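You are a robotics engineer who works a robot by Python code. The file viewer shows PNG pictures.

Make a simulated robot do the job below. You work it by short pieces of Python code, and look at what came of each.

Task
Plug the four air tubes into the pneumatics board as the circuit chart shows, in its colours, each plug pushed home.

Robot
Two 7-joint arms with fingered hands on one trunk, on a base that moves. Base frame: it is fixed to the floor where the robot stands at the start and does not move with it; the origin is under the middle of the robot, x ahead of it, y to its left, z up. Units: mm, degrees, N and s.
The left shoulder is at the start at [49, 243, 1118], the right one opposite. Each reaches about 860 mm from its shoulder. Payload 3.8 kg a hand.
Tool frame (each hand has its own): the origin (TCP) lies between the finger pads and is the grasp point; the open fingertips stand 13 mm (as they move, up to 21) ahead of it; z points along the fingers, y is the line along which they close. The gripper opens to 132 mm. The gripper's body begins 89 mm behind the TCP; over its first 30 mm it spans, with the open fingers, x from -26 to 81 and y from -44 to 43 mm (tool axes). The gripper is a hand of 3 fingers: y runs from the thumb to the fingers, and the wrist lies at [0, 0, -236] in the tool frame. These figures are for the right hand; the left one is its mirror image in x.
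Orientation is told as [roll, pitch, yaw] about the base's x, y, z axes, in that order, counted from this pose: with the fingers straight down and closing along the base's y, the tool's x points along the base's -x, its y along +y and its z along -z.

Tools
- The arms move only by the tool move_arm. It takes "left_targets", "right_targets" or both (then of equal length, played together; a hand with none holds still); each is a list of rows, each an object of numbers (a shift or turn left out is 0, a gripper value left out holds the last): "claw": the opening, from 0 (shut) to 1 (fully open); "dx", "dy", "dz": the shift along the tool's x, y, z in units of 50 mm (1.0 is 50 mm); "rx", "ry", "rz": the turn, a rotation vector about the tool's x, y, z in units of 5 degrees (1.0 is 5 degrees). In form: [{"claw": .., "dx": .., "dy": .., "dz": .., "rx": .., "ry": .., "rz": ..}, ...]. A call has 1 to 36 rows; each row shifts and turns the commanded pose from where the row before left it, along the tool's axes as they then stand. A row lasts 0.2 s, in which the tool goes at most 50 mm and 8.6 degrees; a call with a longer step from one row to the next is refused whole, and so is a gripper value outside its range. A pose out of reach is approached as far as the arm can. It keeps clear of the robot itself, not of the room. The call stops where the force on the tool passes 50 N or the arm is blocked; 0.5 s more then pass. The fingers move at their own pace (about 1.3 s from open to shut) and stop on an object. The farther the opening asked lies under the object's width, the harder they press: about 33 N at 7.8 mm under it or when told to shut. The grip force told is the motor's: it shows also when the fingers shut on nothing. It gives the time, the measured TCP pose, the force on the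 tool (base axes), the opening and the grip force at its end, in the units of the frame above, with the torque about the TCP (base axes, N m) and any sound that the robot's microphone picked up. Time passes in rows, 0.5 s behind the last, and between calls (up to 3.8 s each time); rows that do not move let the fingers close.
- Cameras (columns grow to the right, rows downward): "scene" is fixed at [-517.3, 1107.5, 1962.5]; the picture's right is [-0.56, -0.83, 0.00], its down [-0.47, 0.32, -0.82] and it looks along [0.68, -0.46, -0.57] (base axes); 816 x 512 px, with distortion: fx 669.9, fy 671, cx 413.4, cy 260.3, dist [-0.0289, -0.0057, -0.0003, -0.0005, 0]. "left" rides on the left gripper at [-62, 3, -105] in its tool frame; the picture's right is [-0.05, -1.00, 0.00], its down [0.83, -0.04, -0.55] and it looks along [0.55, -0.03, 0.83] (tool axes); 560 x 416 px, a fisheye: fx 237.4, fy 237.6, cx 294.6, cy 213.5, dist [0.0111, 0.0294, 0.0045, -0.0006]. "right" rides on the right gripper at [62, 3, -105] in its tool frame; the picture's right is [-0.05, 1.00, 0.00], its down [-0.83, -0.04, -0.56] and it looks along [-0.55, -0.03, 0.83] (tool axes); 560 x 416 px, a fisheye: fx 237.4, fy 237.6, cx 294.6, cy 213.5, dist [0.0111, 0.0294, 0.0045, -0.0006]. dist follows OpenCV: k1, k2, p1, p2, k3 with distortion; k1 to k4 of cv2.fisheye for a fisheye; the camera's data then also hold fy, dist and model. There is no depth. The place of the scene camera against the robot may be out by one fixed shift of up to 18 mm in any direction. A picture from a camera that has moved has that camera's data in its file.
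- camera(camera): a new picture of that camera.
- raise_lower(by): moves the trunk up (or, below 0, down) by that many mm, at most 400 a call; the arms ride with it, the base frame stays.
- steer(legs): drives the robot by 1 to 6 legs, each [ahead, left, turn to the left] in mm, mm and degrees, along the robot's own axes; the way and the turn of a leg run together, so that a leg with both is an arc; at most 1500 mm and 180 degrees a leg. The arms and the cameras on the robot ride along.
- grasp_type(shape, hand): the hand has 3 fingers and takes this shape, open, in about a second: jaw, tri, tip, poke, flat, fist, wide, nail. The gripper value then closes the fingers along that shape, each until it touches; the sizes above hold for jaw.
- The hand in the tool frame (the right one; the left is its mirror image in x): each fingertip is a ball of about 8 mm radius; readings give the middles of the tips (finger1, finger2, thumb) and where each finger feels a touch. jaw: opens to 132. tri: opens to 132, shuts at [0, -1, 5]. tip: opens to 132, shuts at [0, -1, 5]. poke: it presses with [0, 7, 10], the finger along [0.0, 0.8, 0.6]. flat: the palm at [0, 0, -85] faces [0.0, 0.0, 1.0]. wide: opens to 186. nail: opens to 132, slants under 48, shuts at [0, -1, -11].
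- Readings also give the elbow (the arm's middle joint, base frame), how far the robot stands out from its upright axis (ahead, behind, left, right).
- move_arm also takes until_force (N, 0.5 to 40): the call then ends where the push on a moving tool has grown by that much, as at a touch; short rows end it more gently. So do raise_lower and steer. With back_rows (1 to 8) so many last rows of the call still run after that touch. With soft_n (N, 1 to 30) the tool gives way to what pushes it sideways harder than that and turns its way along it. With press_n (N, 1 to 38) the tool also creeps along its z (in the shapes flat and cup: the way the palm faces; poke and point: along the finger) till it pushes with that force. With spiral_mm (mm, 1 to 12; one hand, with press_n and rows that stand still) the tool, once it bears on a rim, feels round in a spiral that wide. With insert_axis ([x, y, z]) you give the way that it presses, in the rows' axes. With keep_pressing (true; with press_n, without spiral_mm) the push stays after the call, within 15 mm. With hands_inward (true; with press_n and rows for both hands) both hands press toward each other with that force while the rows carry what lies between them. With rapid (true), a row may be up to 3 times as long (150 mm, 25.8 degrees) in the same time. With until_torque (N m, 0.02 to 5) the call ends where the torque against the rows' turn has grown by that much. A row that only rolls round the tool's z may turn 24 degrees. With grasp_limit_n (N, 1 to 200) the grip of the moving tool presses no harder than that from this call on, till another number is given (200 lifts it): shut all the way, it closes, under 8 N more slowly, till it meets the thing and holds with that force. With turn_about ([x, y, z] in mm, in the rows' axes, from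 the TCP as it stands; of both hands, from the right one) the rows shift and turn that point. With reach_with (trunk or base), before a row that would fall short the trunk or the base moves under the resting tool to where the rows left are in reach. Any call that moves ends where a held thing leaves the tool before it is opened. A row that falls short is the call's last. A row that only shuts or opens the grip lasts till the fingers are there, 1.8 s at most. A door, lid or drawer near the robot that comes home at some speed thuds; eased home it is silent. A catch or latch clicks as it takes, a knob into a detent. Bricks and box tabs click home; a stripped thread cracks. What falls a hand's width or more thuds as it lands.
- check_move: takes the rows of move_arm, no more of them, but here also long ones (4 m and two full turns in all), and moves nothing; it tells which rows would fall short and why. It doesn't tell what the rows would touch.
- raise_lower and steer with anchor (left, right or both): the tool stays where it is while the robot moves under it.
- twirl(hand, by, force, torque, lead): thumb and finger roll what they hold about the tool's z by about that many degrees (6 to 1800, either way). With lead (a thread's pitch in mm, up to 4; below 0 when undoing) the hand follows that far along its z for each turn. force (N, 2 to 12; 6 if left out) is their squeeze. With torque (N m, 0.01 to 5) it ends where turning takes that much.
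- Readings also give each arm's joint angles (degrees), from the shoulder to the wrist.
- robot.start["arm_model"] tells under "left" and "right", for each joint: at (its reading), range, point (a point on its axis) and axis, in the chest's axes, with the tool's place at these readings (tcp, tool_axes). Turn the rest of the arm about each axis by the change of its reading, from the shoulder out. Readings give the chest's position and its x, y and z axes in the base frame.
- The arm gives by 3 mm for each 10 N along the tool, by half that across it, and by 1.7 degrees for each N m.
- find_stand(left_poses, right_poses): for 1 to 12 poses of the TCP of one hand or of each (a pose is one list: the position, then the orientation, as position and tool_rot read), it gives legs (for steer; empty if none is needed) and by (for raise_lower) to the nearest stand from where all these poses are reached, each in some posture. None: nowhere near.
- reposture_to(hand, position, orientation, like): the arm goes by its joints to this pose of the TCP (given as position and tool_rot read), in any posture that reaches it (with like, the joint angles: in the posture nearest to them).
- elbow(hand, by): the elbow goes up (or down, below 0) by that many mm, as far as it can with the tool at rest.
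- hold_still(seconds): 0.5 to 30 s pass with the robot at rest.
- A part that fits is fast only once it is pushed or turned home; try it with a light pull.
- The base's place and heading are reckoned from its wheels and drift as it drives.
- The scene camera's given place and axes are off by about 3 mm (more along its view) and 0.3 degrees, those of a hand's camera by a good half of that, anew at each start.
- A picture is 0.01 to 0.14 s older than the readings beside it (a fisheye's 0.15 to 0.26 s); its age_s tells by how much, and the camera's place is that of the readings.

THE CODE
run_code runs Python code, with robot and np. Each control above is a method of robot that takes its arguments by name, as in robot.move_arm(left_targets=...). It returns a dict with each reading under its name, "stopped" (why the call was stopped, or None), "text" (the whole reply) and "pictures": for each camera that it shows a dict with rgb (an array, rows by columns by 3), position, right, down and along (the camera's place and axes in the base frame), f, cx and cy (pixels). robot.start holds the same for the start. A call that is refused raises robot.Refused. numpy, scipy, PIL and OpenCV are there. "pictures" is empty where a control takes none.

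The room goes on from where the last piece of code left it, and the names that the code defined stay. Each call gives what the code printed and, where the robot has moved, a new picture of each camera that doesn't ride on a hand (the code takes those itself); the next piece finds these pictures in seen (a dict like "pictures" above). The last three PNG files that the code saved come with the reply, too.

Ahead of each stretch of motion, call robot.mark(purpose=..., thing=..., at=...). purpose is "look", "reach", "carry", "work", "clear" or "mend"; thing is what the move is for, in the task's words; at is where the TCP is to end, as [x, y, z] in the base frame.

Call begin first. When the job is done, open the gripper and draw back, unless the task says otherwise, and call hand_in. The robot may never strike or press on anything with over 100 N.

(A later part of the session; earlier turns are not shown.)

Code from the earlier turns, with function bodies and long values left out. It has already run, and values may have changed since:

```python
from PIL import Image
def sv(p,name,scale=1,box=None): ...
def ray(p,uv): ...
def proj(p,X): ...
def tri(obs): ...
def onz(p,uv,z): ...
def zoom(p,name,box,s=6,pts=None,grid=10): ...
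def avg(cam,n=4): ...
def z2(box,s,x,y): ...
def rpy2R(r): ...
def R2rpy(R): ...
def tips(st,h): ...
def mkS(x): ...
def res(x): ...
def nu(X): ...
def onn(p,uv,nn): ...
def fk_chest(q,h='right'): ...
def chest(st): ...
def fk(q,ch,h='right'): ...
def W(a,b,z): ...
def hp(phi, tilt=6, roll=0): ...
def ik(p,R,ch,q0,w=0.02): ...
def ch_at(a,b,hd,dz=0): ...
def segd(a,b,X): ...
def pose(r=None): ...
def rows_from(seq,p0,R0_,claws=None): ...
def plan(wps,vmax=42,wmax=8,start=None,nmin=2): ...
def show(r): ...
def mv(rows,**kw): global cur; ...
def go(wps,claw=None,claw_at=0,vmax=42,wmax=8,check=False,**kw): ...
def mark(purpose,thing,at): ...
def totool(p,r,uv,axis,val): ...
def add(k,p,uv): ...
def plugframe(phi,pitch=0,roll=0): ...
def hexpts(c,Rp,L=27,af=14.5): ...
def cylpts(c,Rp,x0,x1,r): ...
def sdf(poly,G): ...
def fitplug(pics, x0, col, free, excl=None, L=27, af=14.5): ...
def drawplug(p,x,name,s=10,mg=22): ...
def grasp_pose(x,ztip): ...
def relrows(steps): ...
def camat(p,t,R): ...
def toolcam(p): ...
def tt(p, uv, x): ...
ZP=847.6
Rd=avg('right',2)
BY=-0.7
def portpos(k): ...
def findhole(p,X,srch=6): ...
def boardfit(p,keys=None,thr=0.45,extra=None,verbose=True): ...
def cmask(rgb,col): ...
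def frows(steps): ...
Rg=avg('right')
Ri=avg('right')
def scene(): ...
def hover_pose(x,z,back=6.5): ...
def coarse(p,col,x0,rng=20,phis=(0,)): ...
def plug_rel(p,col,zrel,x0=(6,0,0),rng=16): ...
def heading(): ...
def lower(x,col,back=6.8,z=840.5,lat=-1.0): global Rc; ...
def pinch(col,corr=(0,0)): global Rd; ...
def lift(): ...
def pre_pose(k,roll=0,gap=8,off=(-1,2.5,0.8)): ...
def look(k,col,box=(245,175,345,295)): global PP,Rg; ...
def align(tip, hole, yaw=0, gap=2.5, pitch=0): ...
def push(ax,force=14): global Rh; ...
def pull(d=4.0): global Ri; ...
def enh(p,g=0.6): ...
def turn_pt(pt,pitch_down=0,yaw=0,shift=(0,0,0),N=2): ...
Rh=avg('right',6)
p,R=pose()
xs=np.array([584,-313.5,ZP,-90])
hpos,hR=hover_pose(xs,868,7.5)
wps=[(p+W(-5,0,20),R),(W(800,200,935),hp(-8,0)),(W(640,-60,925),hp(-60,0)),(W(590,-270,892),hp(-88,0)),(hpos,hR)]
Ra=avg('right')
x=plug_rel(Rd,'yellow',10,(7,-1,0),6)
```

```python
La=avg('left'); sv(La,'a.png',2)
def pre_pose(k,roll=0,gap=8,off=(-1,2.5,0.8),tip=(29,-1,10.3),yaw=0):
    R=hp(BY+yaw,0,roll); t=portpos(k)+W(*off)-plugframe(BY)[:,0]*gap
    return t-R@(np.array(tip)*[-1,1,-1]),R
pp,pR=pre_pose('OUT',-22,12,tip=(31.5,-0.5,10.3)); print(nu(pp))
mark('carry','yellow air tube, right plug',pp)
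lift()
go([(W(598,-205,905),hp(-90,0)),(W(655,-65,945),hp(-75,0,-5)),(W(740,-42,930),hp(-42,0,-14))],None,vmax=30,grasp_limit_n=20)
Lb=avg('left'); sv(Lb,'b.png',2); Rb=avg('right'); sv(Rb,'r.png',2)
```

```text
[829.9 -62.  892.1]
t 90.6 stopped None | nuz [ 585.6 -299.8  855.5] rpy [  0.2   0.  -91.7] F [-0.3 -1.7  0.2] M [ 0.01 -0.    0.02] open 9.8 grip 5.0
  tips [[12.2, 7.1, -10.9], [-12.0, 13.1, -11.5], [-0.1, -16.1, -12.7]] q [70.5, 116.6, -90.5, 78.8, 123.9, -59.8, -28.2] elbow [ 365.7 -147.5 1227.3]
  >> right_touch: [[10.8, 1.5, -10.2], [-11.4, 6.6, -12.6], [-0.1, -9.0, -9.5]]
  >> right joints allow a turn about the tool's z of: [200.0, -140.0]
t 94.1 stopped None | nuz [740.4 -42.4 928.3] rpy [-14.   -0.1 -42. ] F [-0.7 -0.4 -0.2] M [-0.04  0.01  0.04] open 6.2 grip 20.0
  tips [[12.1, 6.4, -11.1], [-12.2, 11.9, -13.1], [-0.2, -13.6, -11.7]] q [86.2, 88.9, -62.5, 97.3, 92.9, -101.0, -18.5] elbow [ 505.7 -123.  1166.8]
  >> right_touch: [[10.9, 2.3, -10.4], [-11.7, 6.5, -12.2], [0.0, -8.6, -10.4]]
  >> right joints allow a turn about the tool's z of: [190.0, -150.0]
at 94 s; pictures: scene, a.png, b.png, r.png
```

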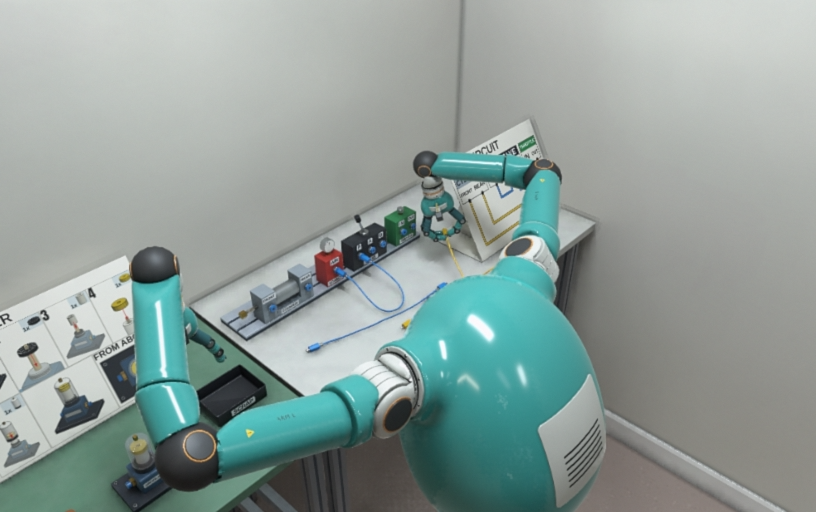

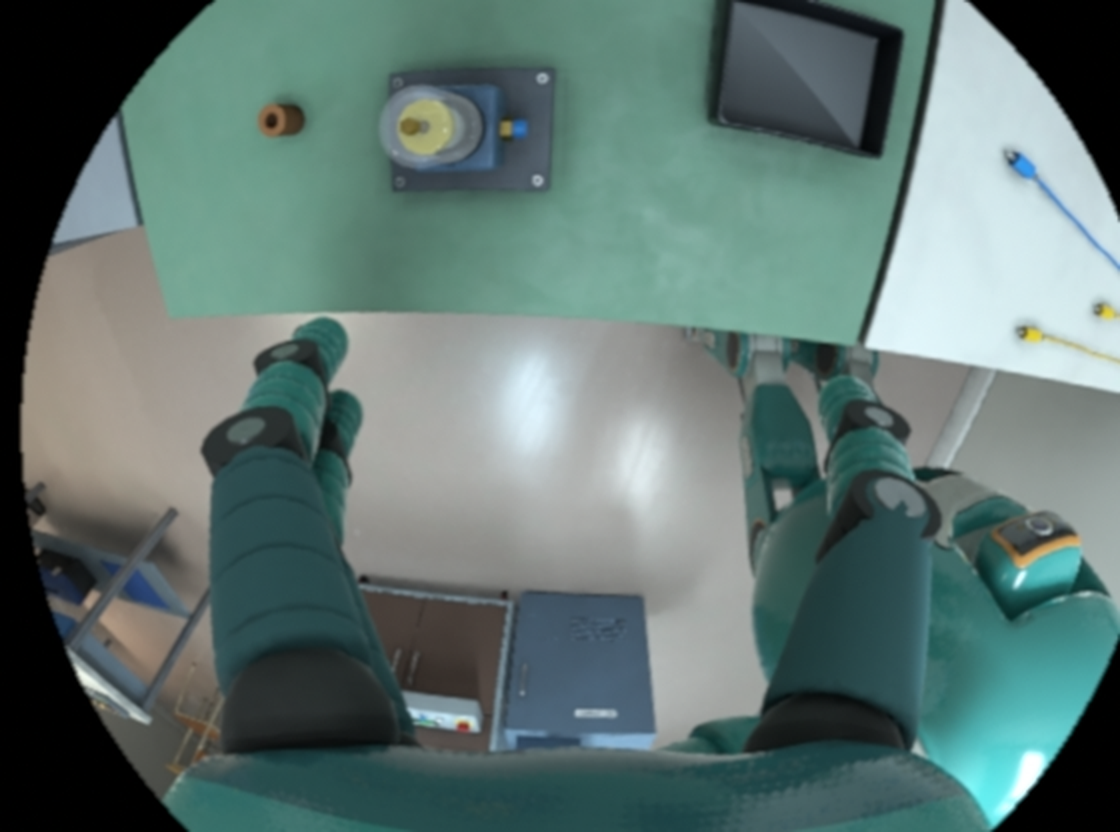

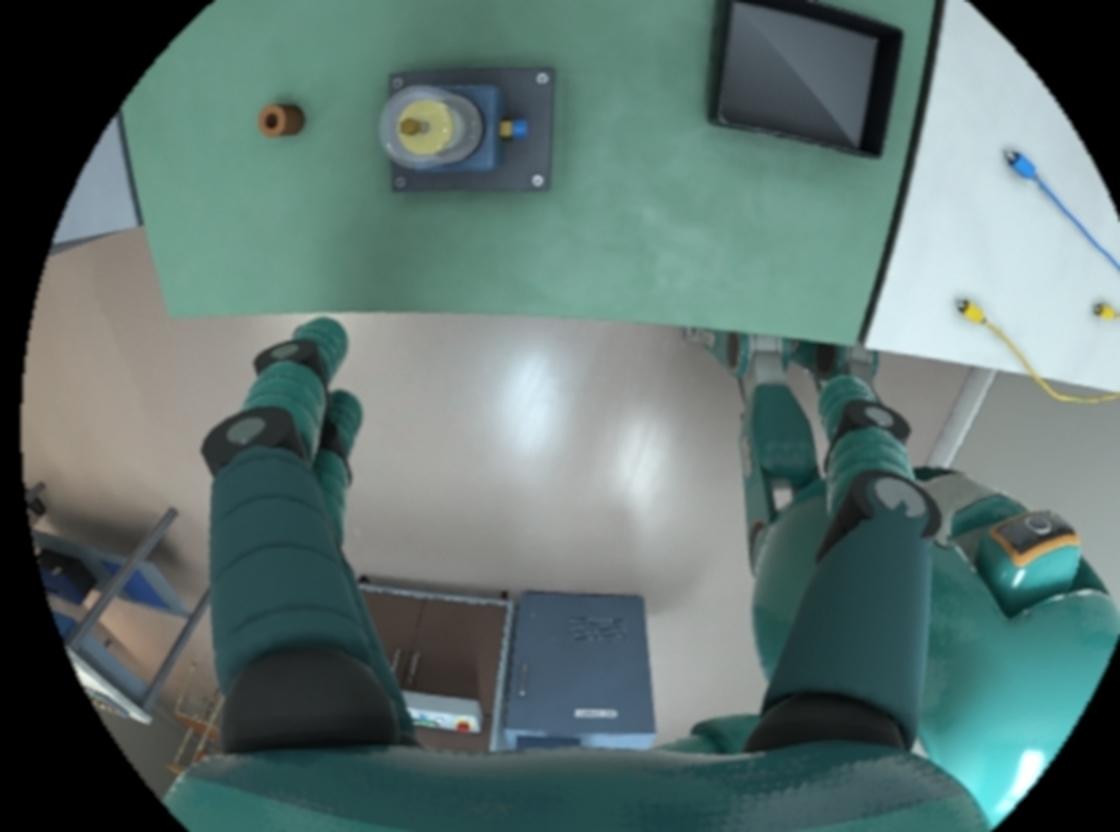

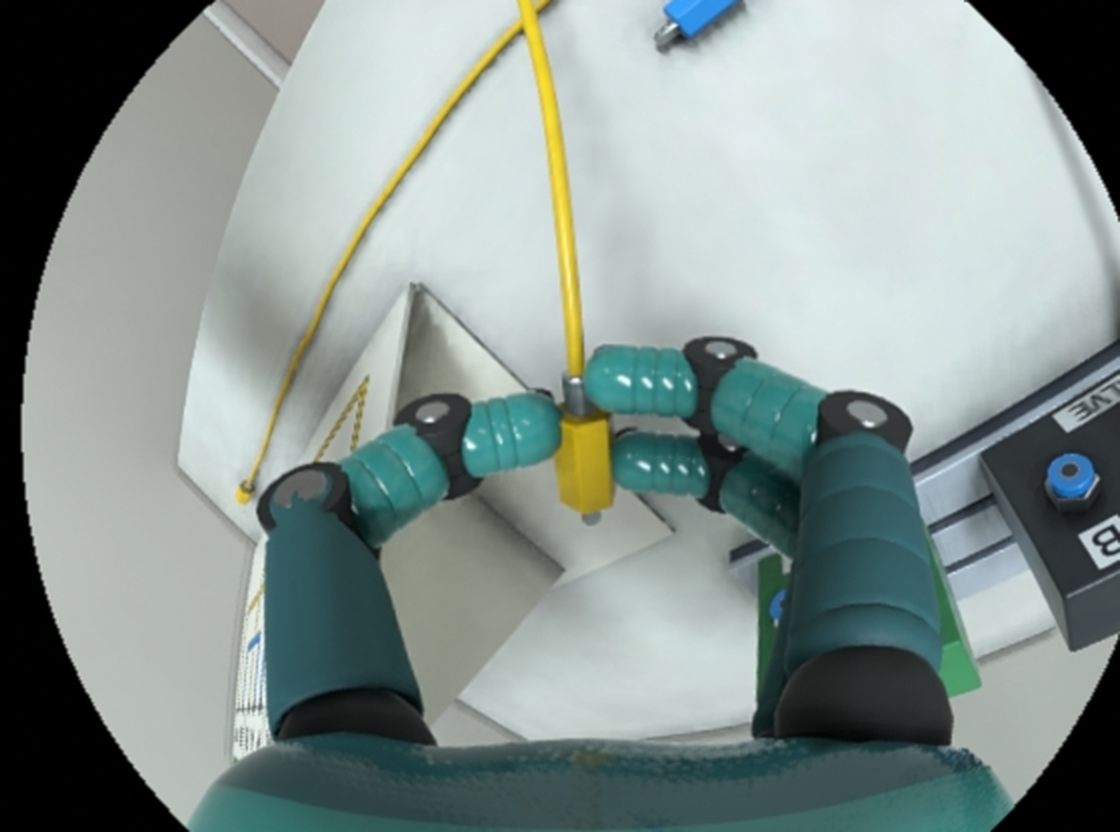

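```python
zoom(Rd,'b.png',(265,168,320,272),10,grid=5); zoom(Rb,'c.png',(265,168,320,272),10,grid=5)
print(nu(onz(Lb,(485,155.5),ZP)),nu(onz(Lb,(540,200),842)),nu(onz(La,(515,167),ZP)))
go([(W(800,-54,900),hp(-10,0,-21)),(pp,pR)],None,vmax=25)
rel=look('OUT','yellow')
zoom(Rg,'c.png',(265,168,320,272),10,grid=5)
im=Image.new('RGB',(1650,1040)); 
for i,p_ in enumerate((Rd,Rb,Rg)): im.paste(zoom(p_,None,(265,168,320,272),10,grid=5),(550*i,0))
im.save('c.png')
```

```text
[602.2 456.1 847.6] [520.1 182.4 842. ] [592.1 352.9 847.6]
t 96.0 stopped None | nuz [828.7 -62.6 891.2] rpy [-22.1   0.1  -0.8] F [-0.3 -0.1 -1. ] M [-0.02 -0.02 -0.01] open 6.1 grip 20.3
  tips [[12.1, 6.4, -11.1], [-12.2, 11.9, -13.1], [-0.2, -13.6, -11.7]] q [87.7, 77.0, -66.7, 85.4, 73.6, -95.9, -60.6] elbow [ 556.   -92.2 1137.7]
  >> right_touch: [[10.9, 1.8, -10.0], [-12.3, 6.5, -11.6], [-0.3, -8.3, -10.0]]
  >> right joints allow a turn about the tool's z of: [240.0, -110.0]
holes {'B': [507.5, 313.0], 'IN': [368.1, 288.4], 'OUT': [296.8, 271.6]} 
 shift [-4.4   2.45  0.62  0.11  0.05  0.02] res px [-0.1 -0.1  0.2  0.2 -0.1 -0. ]
OUT rel [41.2  0.  11.2]
at 96 s; pictures: scene, a.png, r.png, c.png
```

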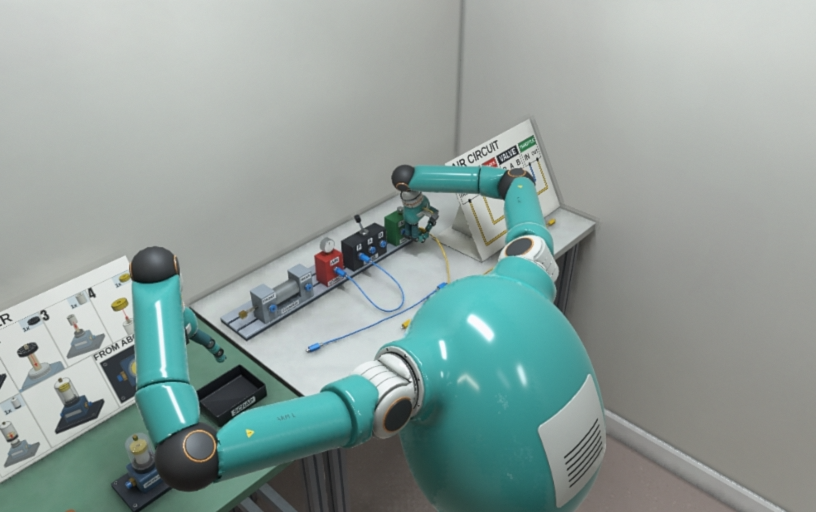

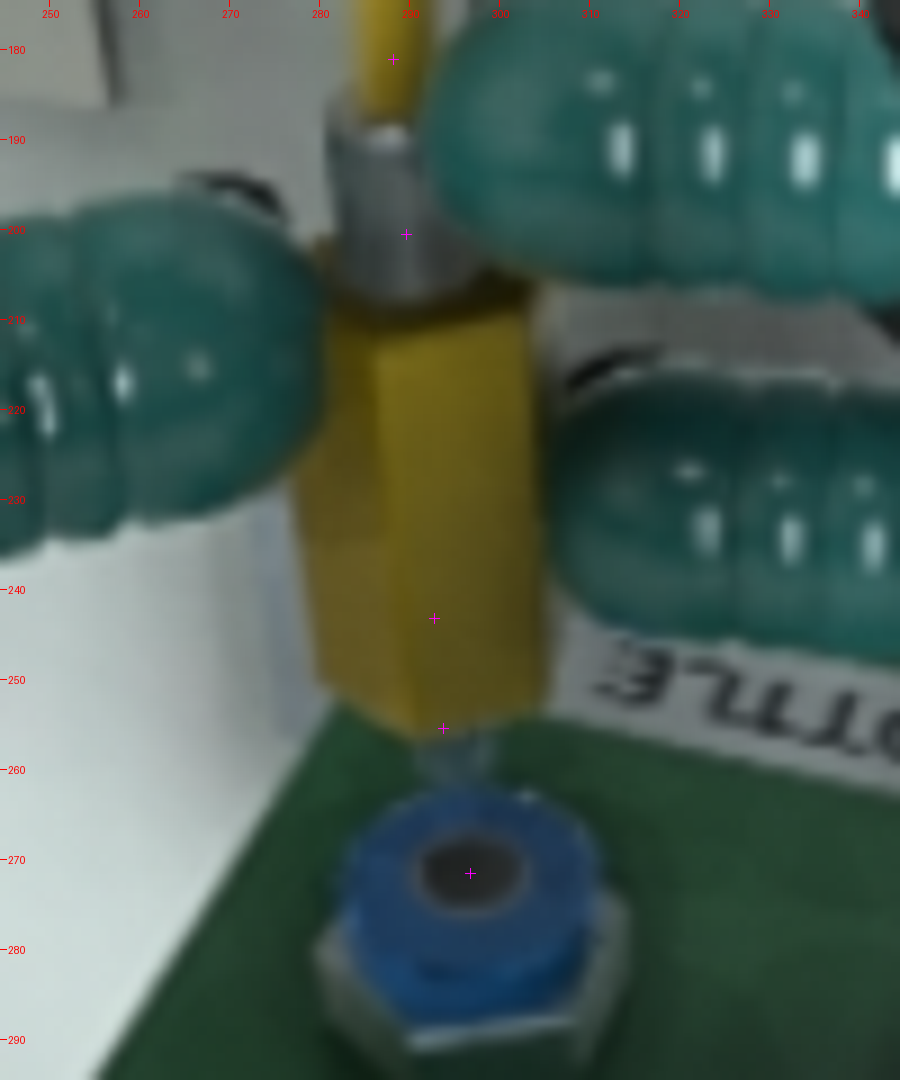

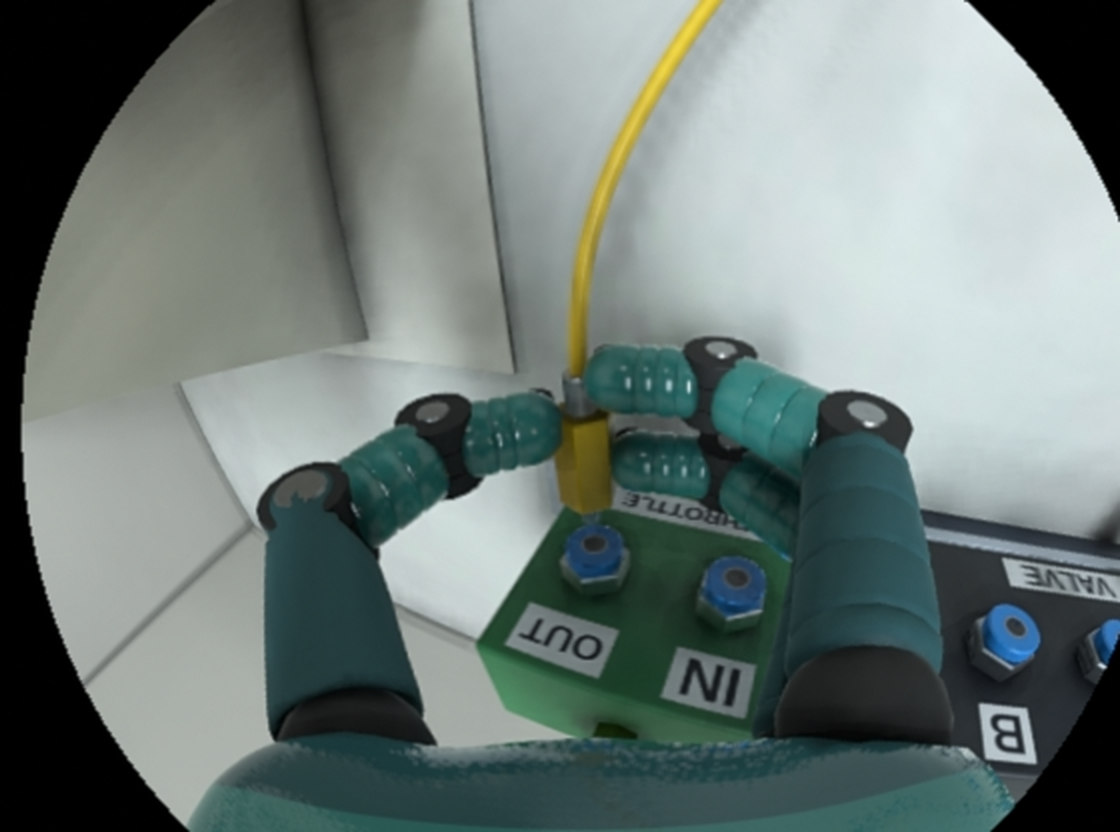

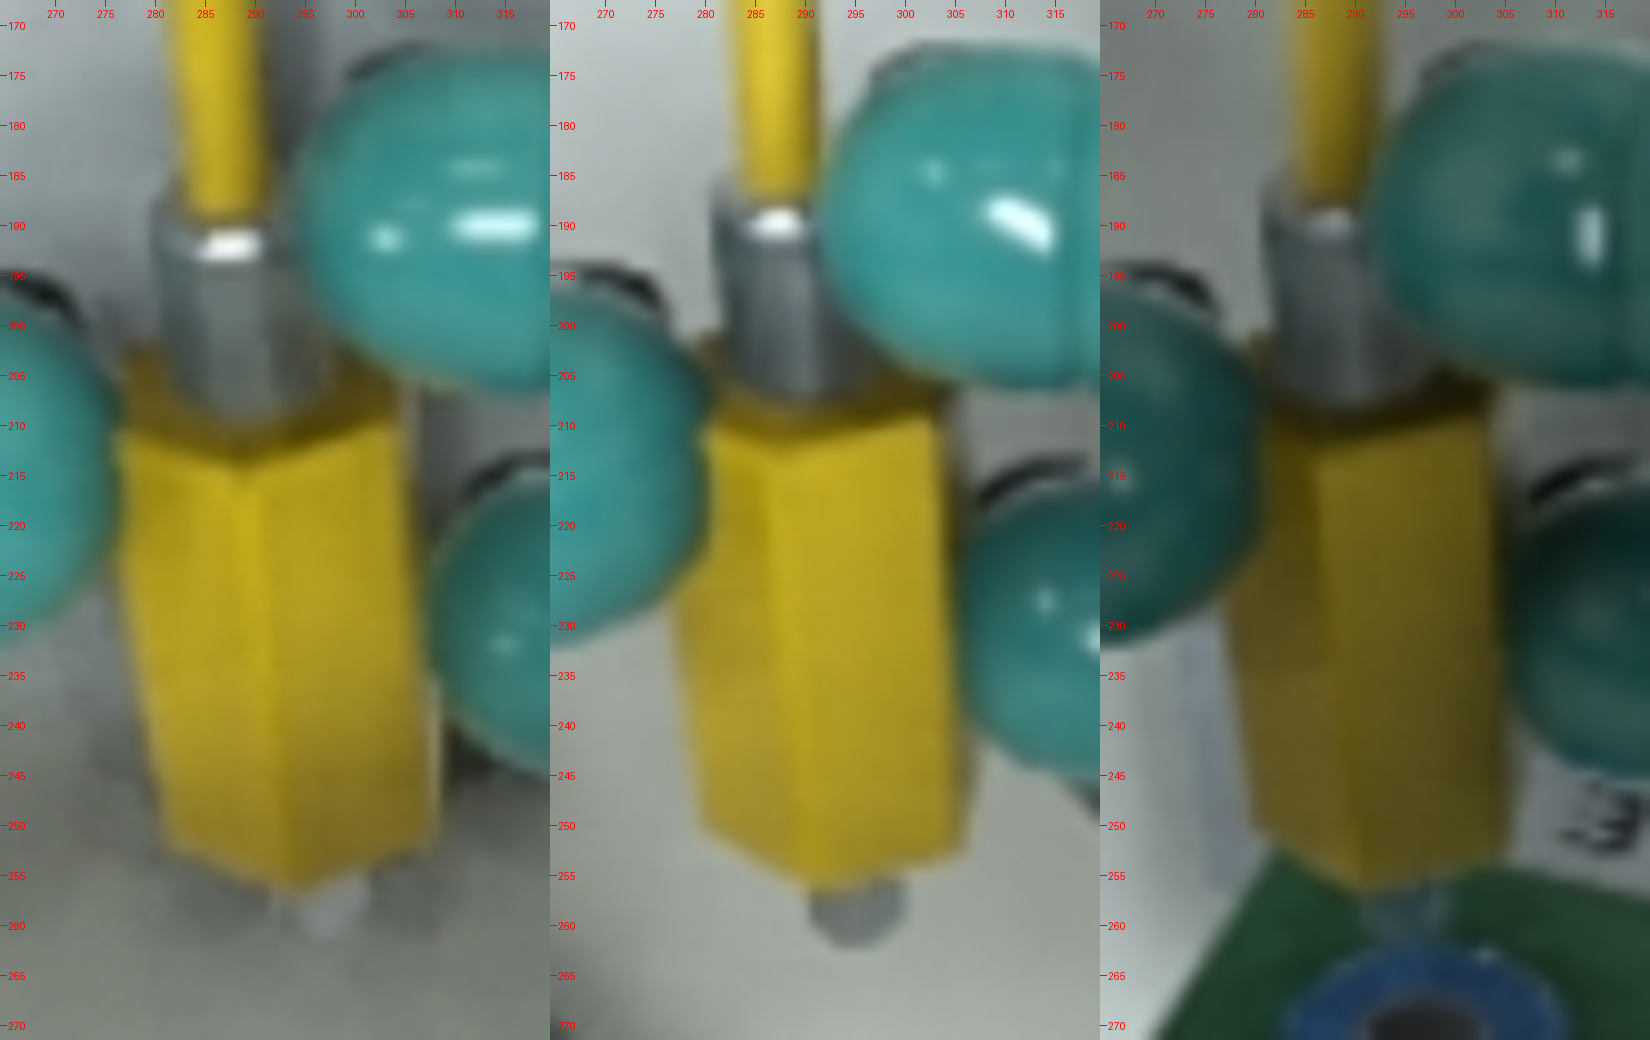

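```python
def shove(dist=19,force=17):
    f=plugframe(BY)[:,0]; _,R=pose(); d=R.T@f/50
    r=mv([dict(dx=float(d[0]*s),dy=float(d[1]*s),dz=float(d[2]*s)) for s in [1.2]*int(dist/1.2)],until_force=force)
    global Rh
    Rh=avg('right',6); zoom(enh(Rh),'b.png',(265,168,320,282),9,grid=5); return r
mark('work','yellow air tube, plug into OUT',W(851,-62,892))
ax=align((31.5,-0.3,11.2),rel,0,gap=3,pitch=2.5)
rel=look('OUT','yellow')
```

```text
t 96.9 stopped None | nuz [836.  -61.2 893.2] rpy [-21.8   2.7  -1.6] F [ 0.  -0.8 -0.1] M [-0.02  0.01  0.  ] open 6.1 grip 20.1
  tips [[12.1, 6.4, -11.1], [-12.2, 11.9, -13.1], [-0.2, -13.6, -11.7]] q [89.1, 74.2, -67.1, 80.4, 74.4, -98.3, -62.9] elbow [ 568.1  -79.3 1133.4]
  >> right_touch: [[10.8, 2.4, -9.8], [-11.6, 7.2, -11.9], [-0.3, -7.9, -9.5]]
  >> right joints allow a turn about the tool's z of: [240.0, -110.0]
holes {'B': [512.2, 307.0], 'IN': [368.7, 282.7], 'OUT': [295.9, 266.3]} 
 shift [-0.99  2.92  1.27  0.33  0.07 -0.16] res px [-0.1 -0.4  0.3  0.3 -0.3  0.2]
OUT rel [36.8 -0.4 11.2]
at 97 s; pictures: scene, a.png, r.png
```

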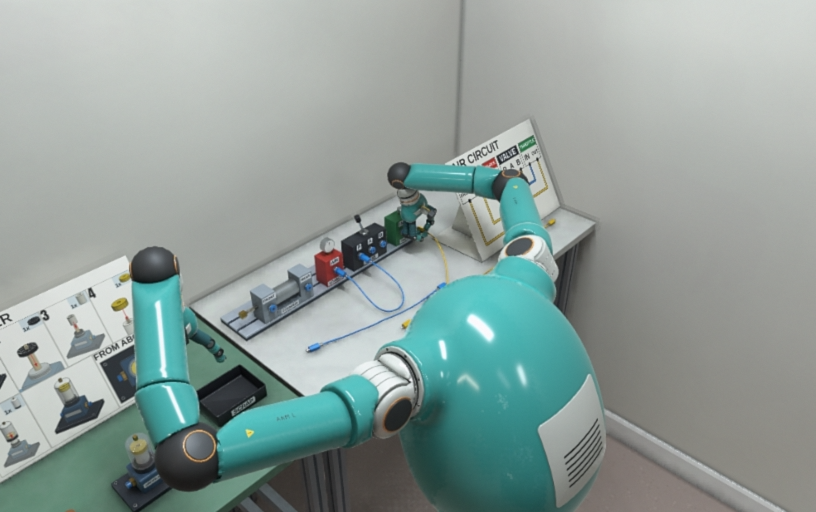

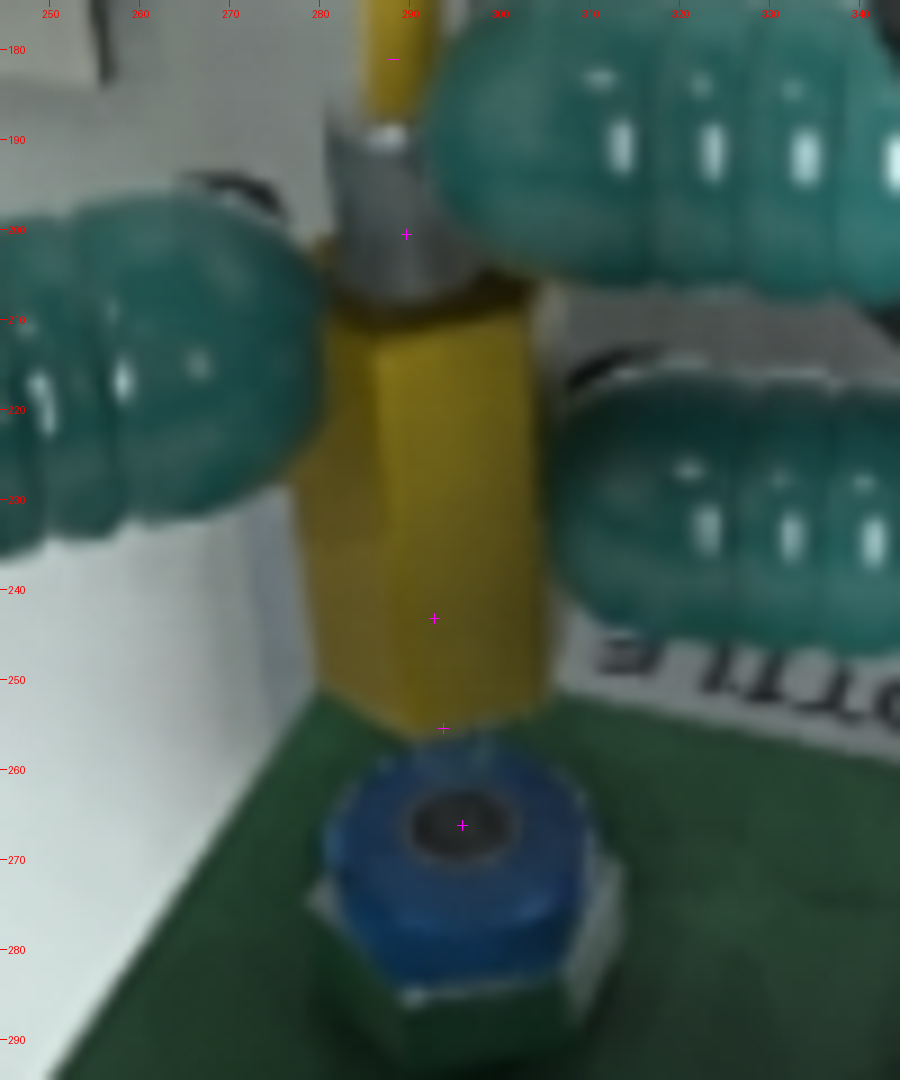

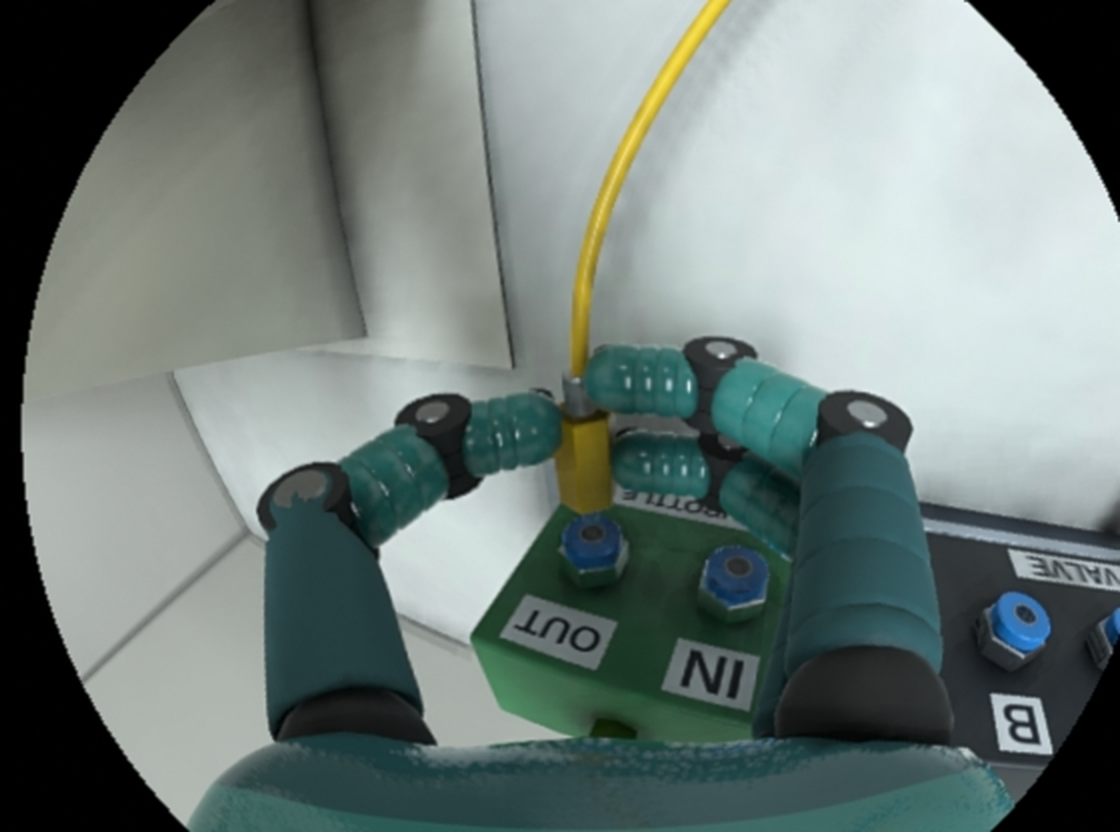

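```python
r=shove(25,17)
if 'snap' in r['text']: pull(4.0)
```

```text
t 101.5 stopped stopped in row 20 (right hand): the force on the tool changed by as much as was asked; the commanded pose now lies on the row's line, as far along as the tool got | nuz [851.3 -60.9 895.2] rpy [-22.    2.8  -1.6] F [-4.7 -0.1 -0.7] M [ 0.02 -0.06 -0.03] open 5.0 grip 20.0
  tips [[12.1, 6.4, -11.1], [-12.0, 11.8, -10.4], [-0.2, -13.6, -11.7]] q [90.3, 71.1, -67.3, 74.9, 73.2, -98.7, -65.4] elbow [ 580.5  -69.  1131.5]
  >> right_touch: [[11.2, 1.8, -9.2], [-12.0, 6.1, -10.2], [0.0, -8.4, -9.7]]
  >> right joints allow a turn about the tool's z of: [240.0, -100.0]
  >> heard: snap
  >> stopped in row 20 (right hand): the force on the tool changed by as much as was asked; the commanded pose now lies on the row's line, as far along as the tool got
t 102.8 stopped None | nuz [850.9 -60.8 895.4] rpy [-22.    2.2  -1.8] F [ 4.   0.5 -1.2] M [0.02 0.02 0.  ] open 4.9 grip 20.2
  tips [[12.1, 6.4, -11.1], [-12.0, 11.8, -10.4], [-0.2, -13.6, -11.7]] q [89.9, 71.9, -67.0, 76.3, 73.1, -98.3, -64.5] elbow [ 580.7  -72.2 1131.2]
  >> right_mean force: [2.99, 0.02, -0.92]
  >> right_touch: [[11.4, 1.3, -8.6], [-11.5, 5.5, -10.0], [-0.3, -7.8, -9.8]]
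  >> right joints allow a turn about the tool's z of: [240.0, -110.0]
at 103 s; pictures: scene, b.png, c.png
```

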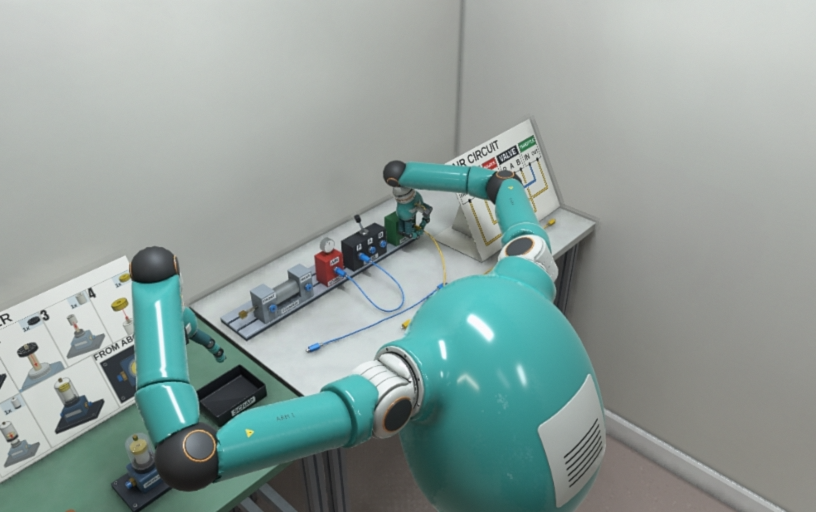

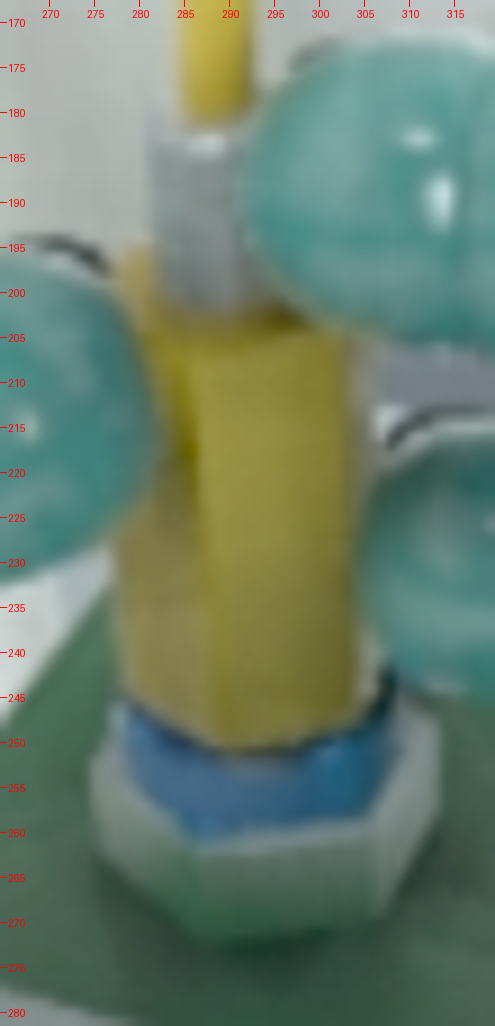

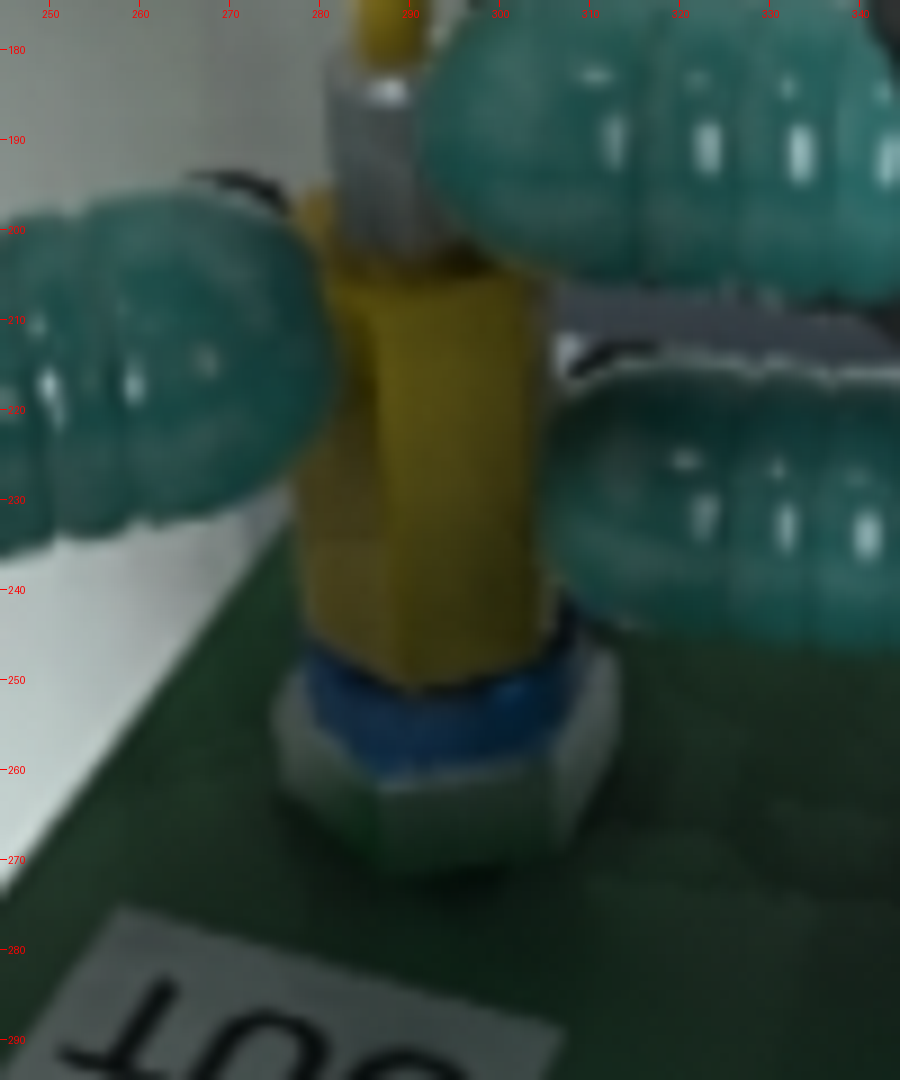

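```python
Sc=scene(); zoom(Sc,'a.png',(380,215,490,335),9)
Lb=avg('left'); zoom(Lb,'b.png',(420,50,560,230),6)
sv(Ri,'r.png',2)
```

```text
at 103 s; pictures: a.png, b.png, r.png
```

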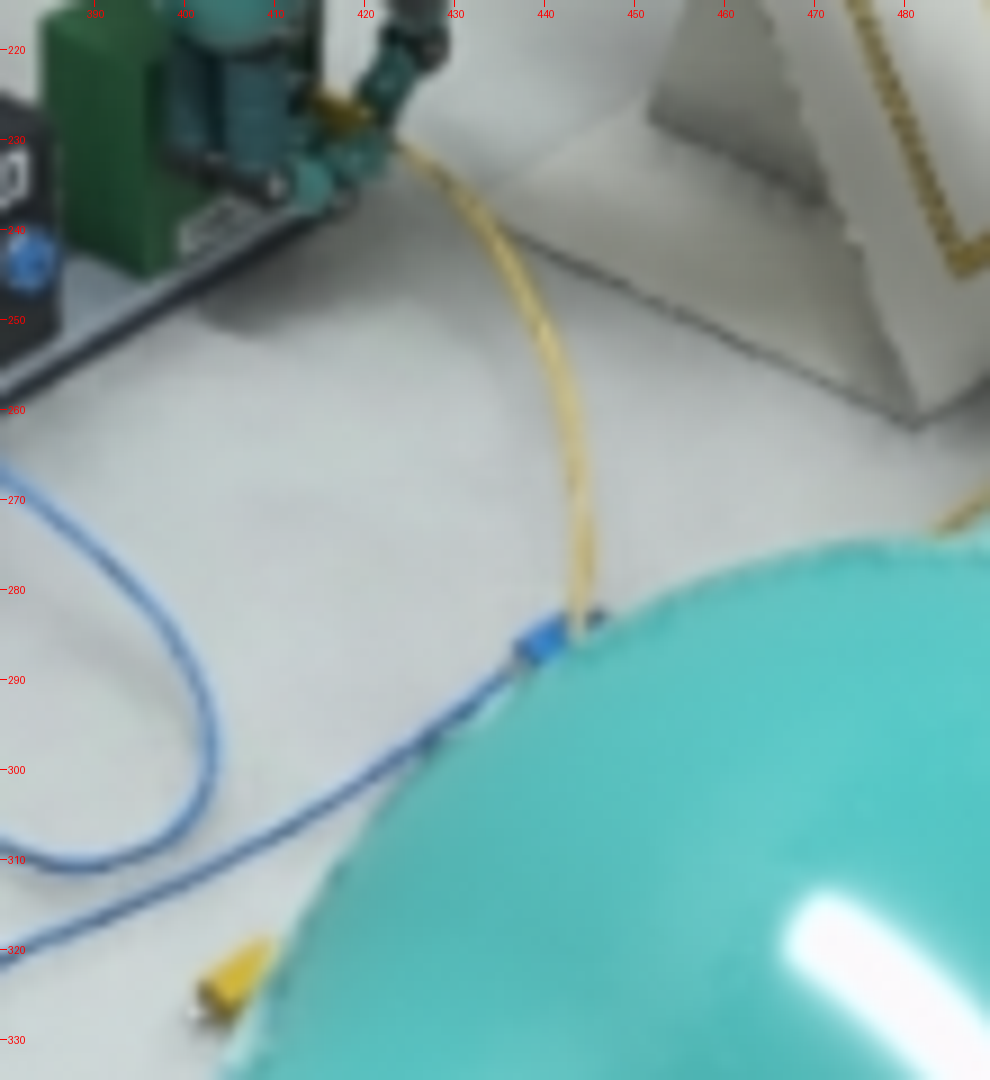

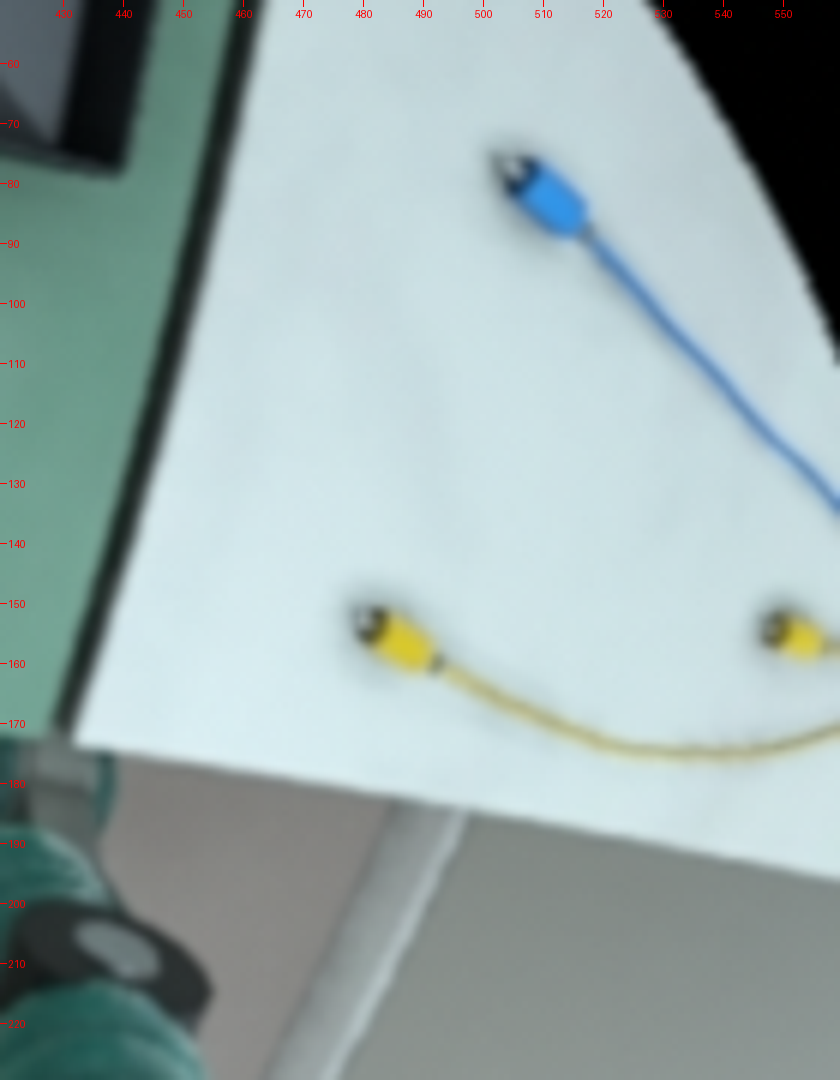

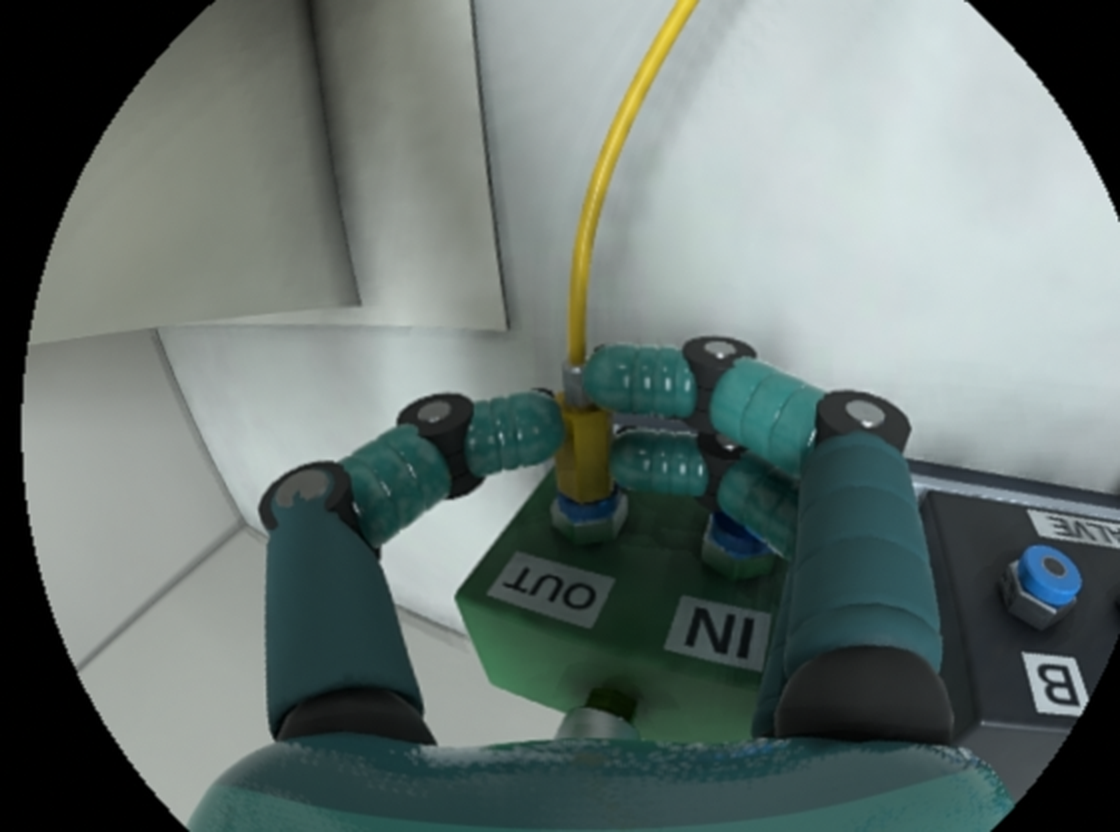

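```python
mark('clear','yellow air tube',W(835,-50,920))
r=mv([dict(dx=0.0),dict(claw=0.2)],grasp_limit_n=200)
p,R=pose()
xs=np.array([675,54,ZP,-101])
hpos,hR=hover_pose(xs,872,30)
mark('reach','blue air tube, right plug',hover_pose(xs,837,8)[0])
go([(p+W(-7,0,0)-R[:,2]*20,R),(W(790,-5,925),hp(-30,0,-12)),(W(700,70,900),hp(-88,0,-2)),(hpos,hR)],None,vmax=40)
Ra=avg('right'); sv(Ra,'r.png',2); zoom(Ra,'a.png',(185,130,415,330),5)
```

```text
t 104.1 stopped None | nuz [847.9 -62.1 894.1] rpy [-22.1   2.3  -1.7] F [-1.1  0.3 -0.8] M [ 0.01 -0.   -0.04] open 27.0 grip 0.1
  tips [[12.0, 20.7, -10.4], [-11.8, 22.6, -10.9], [-0.1, -22.5, -11.9]] q [89.8, 72.1, -67.0, 76.7, 73.2, -98.3, -64.4] elbow [ 579.1  -71.4 1131.3]
  >> right_mean force: [1.38, 0.27, -0.68]
  >> right joints allow a turn about the tool's z of: [240.0, -110.0]
t 107.5 stopped None | nuz [681.5  84.9 872.2] rpy [  -0.2    0.5 -100.9] F [ 0.8 -0.1  0. ] M [ 0.    0.   -0.01] open 27.0 grip 0.0
  tips [[12.0, 20.7, -10.4], [-12.1, 21.4, -11.3], [-0.1, -22.5, -11.9]] q [74.5, 92.0, -56.2, 125.3, 92.1, -81.1, 64.1] elbow [ 482.  -136.  1153.7]
  >> right joints allow a turn about the tool's z of: [100.0, -230.0]
at 108 s; pictures: scene, r.png, a.png
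```

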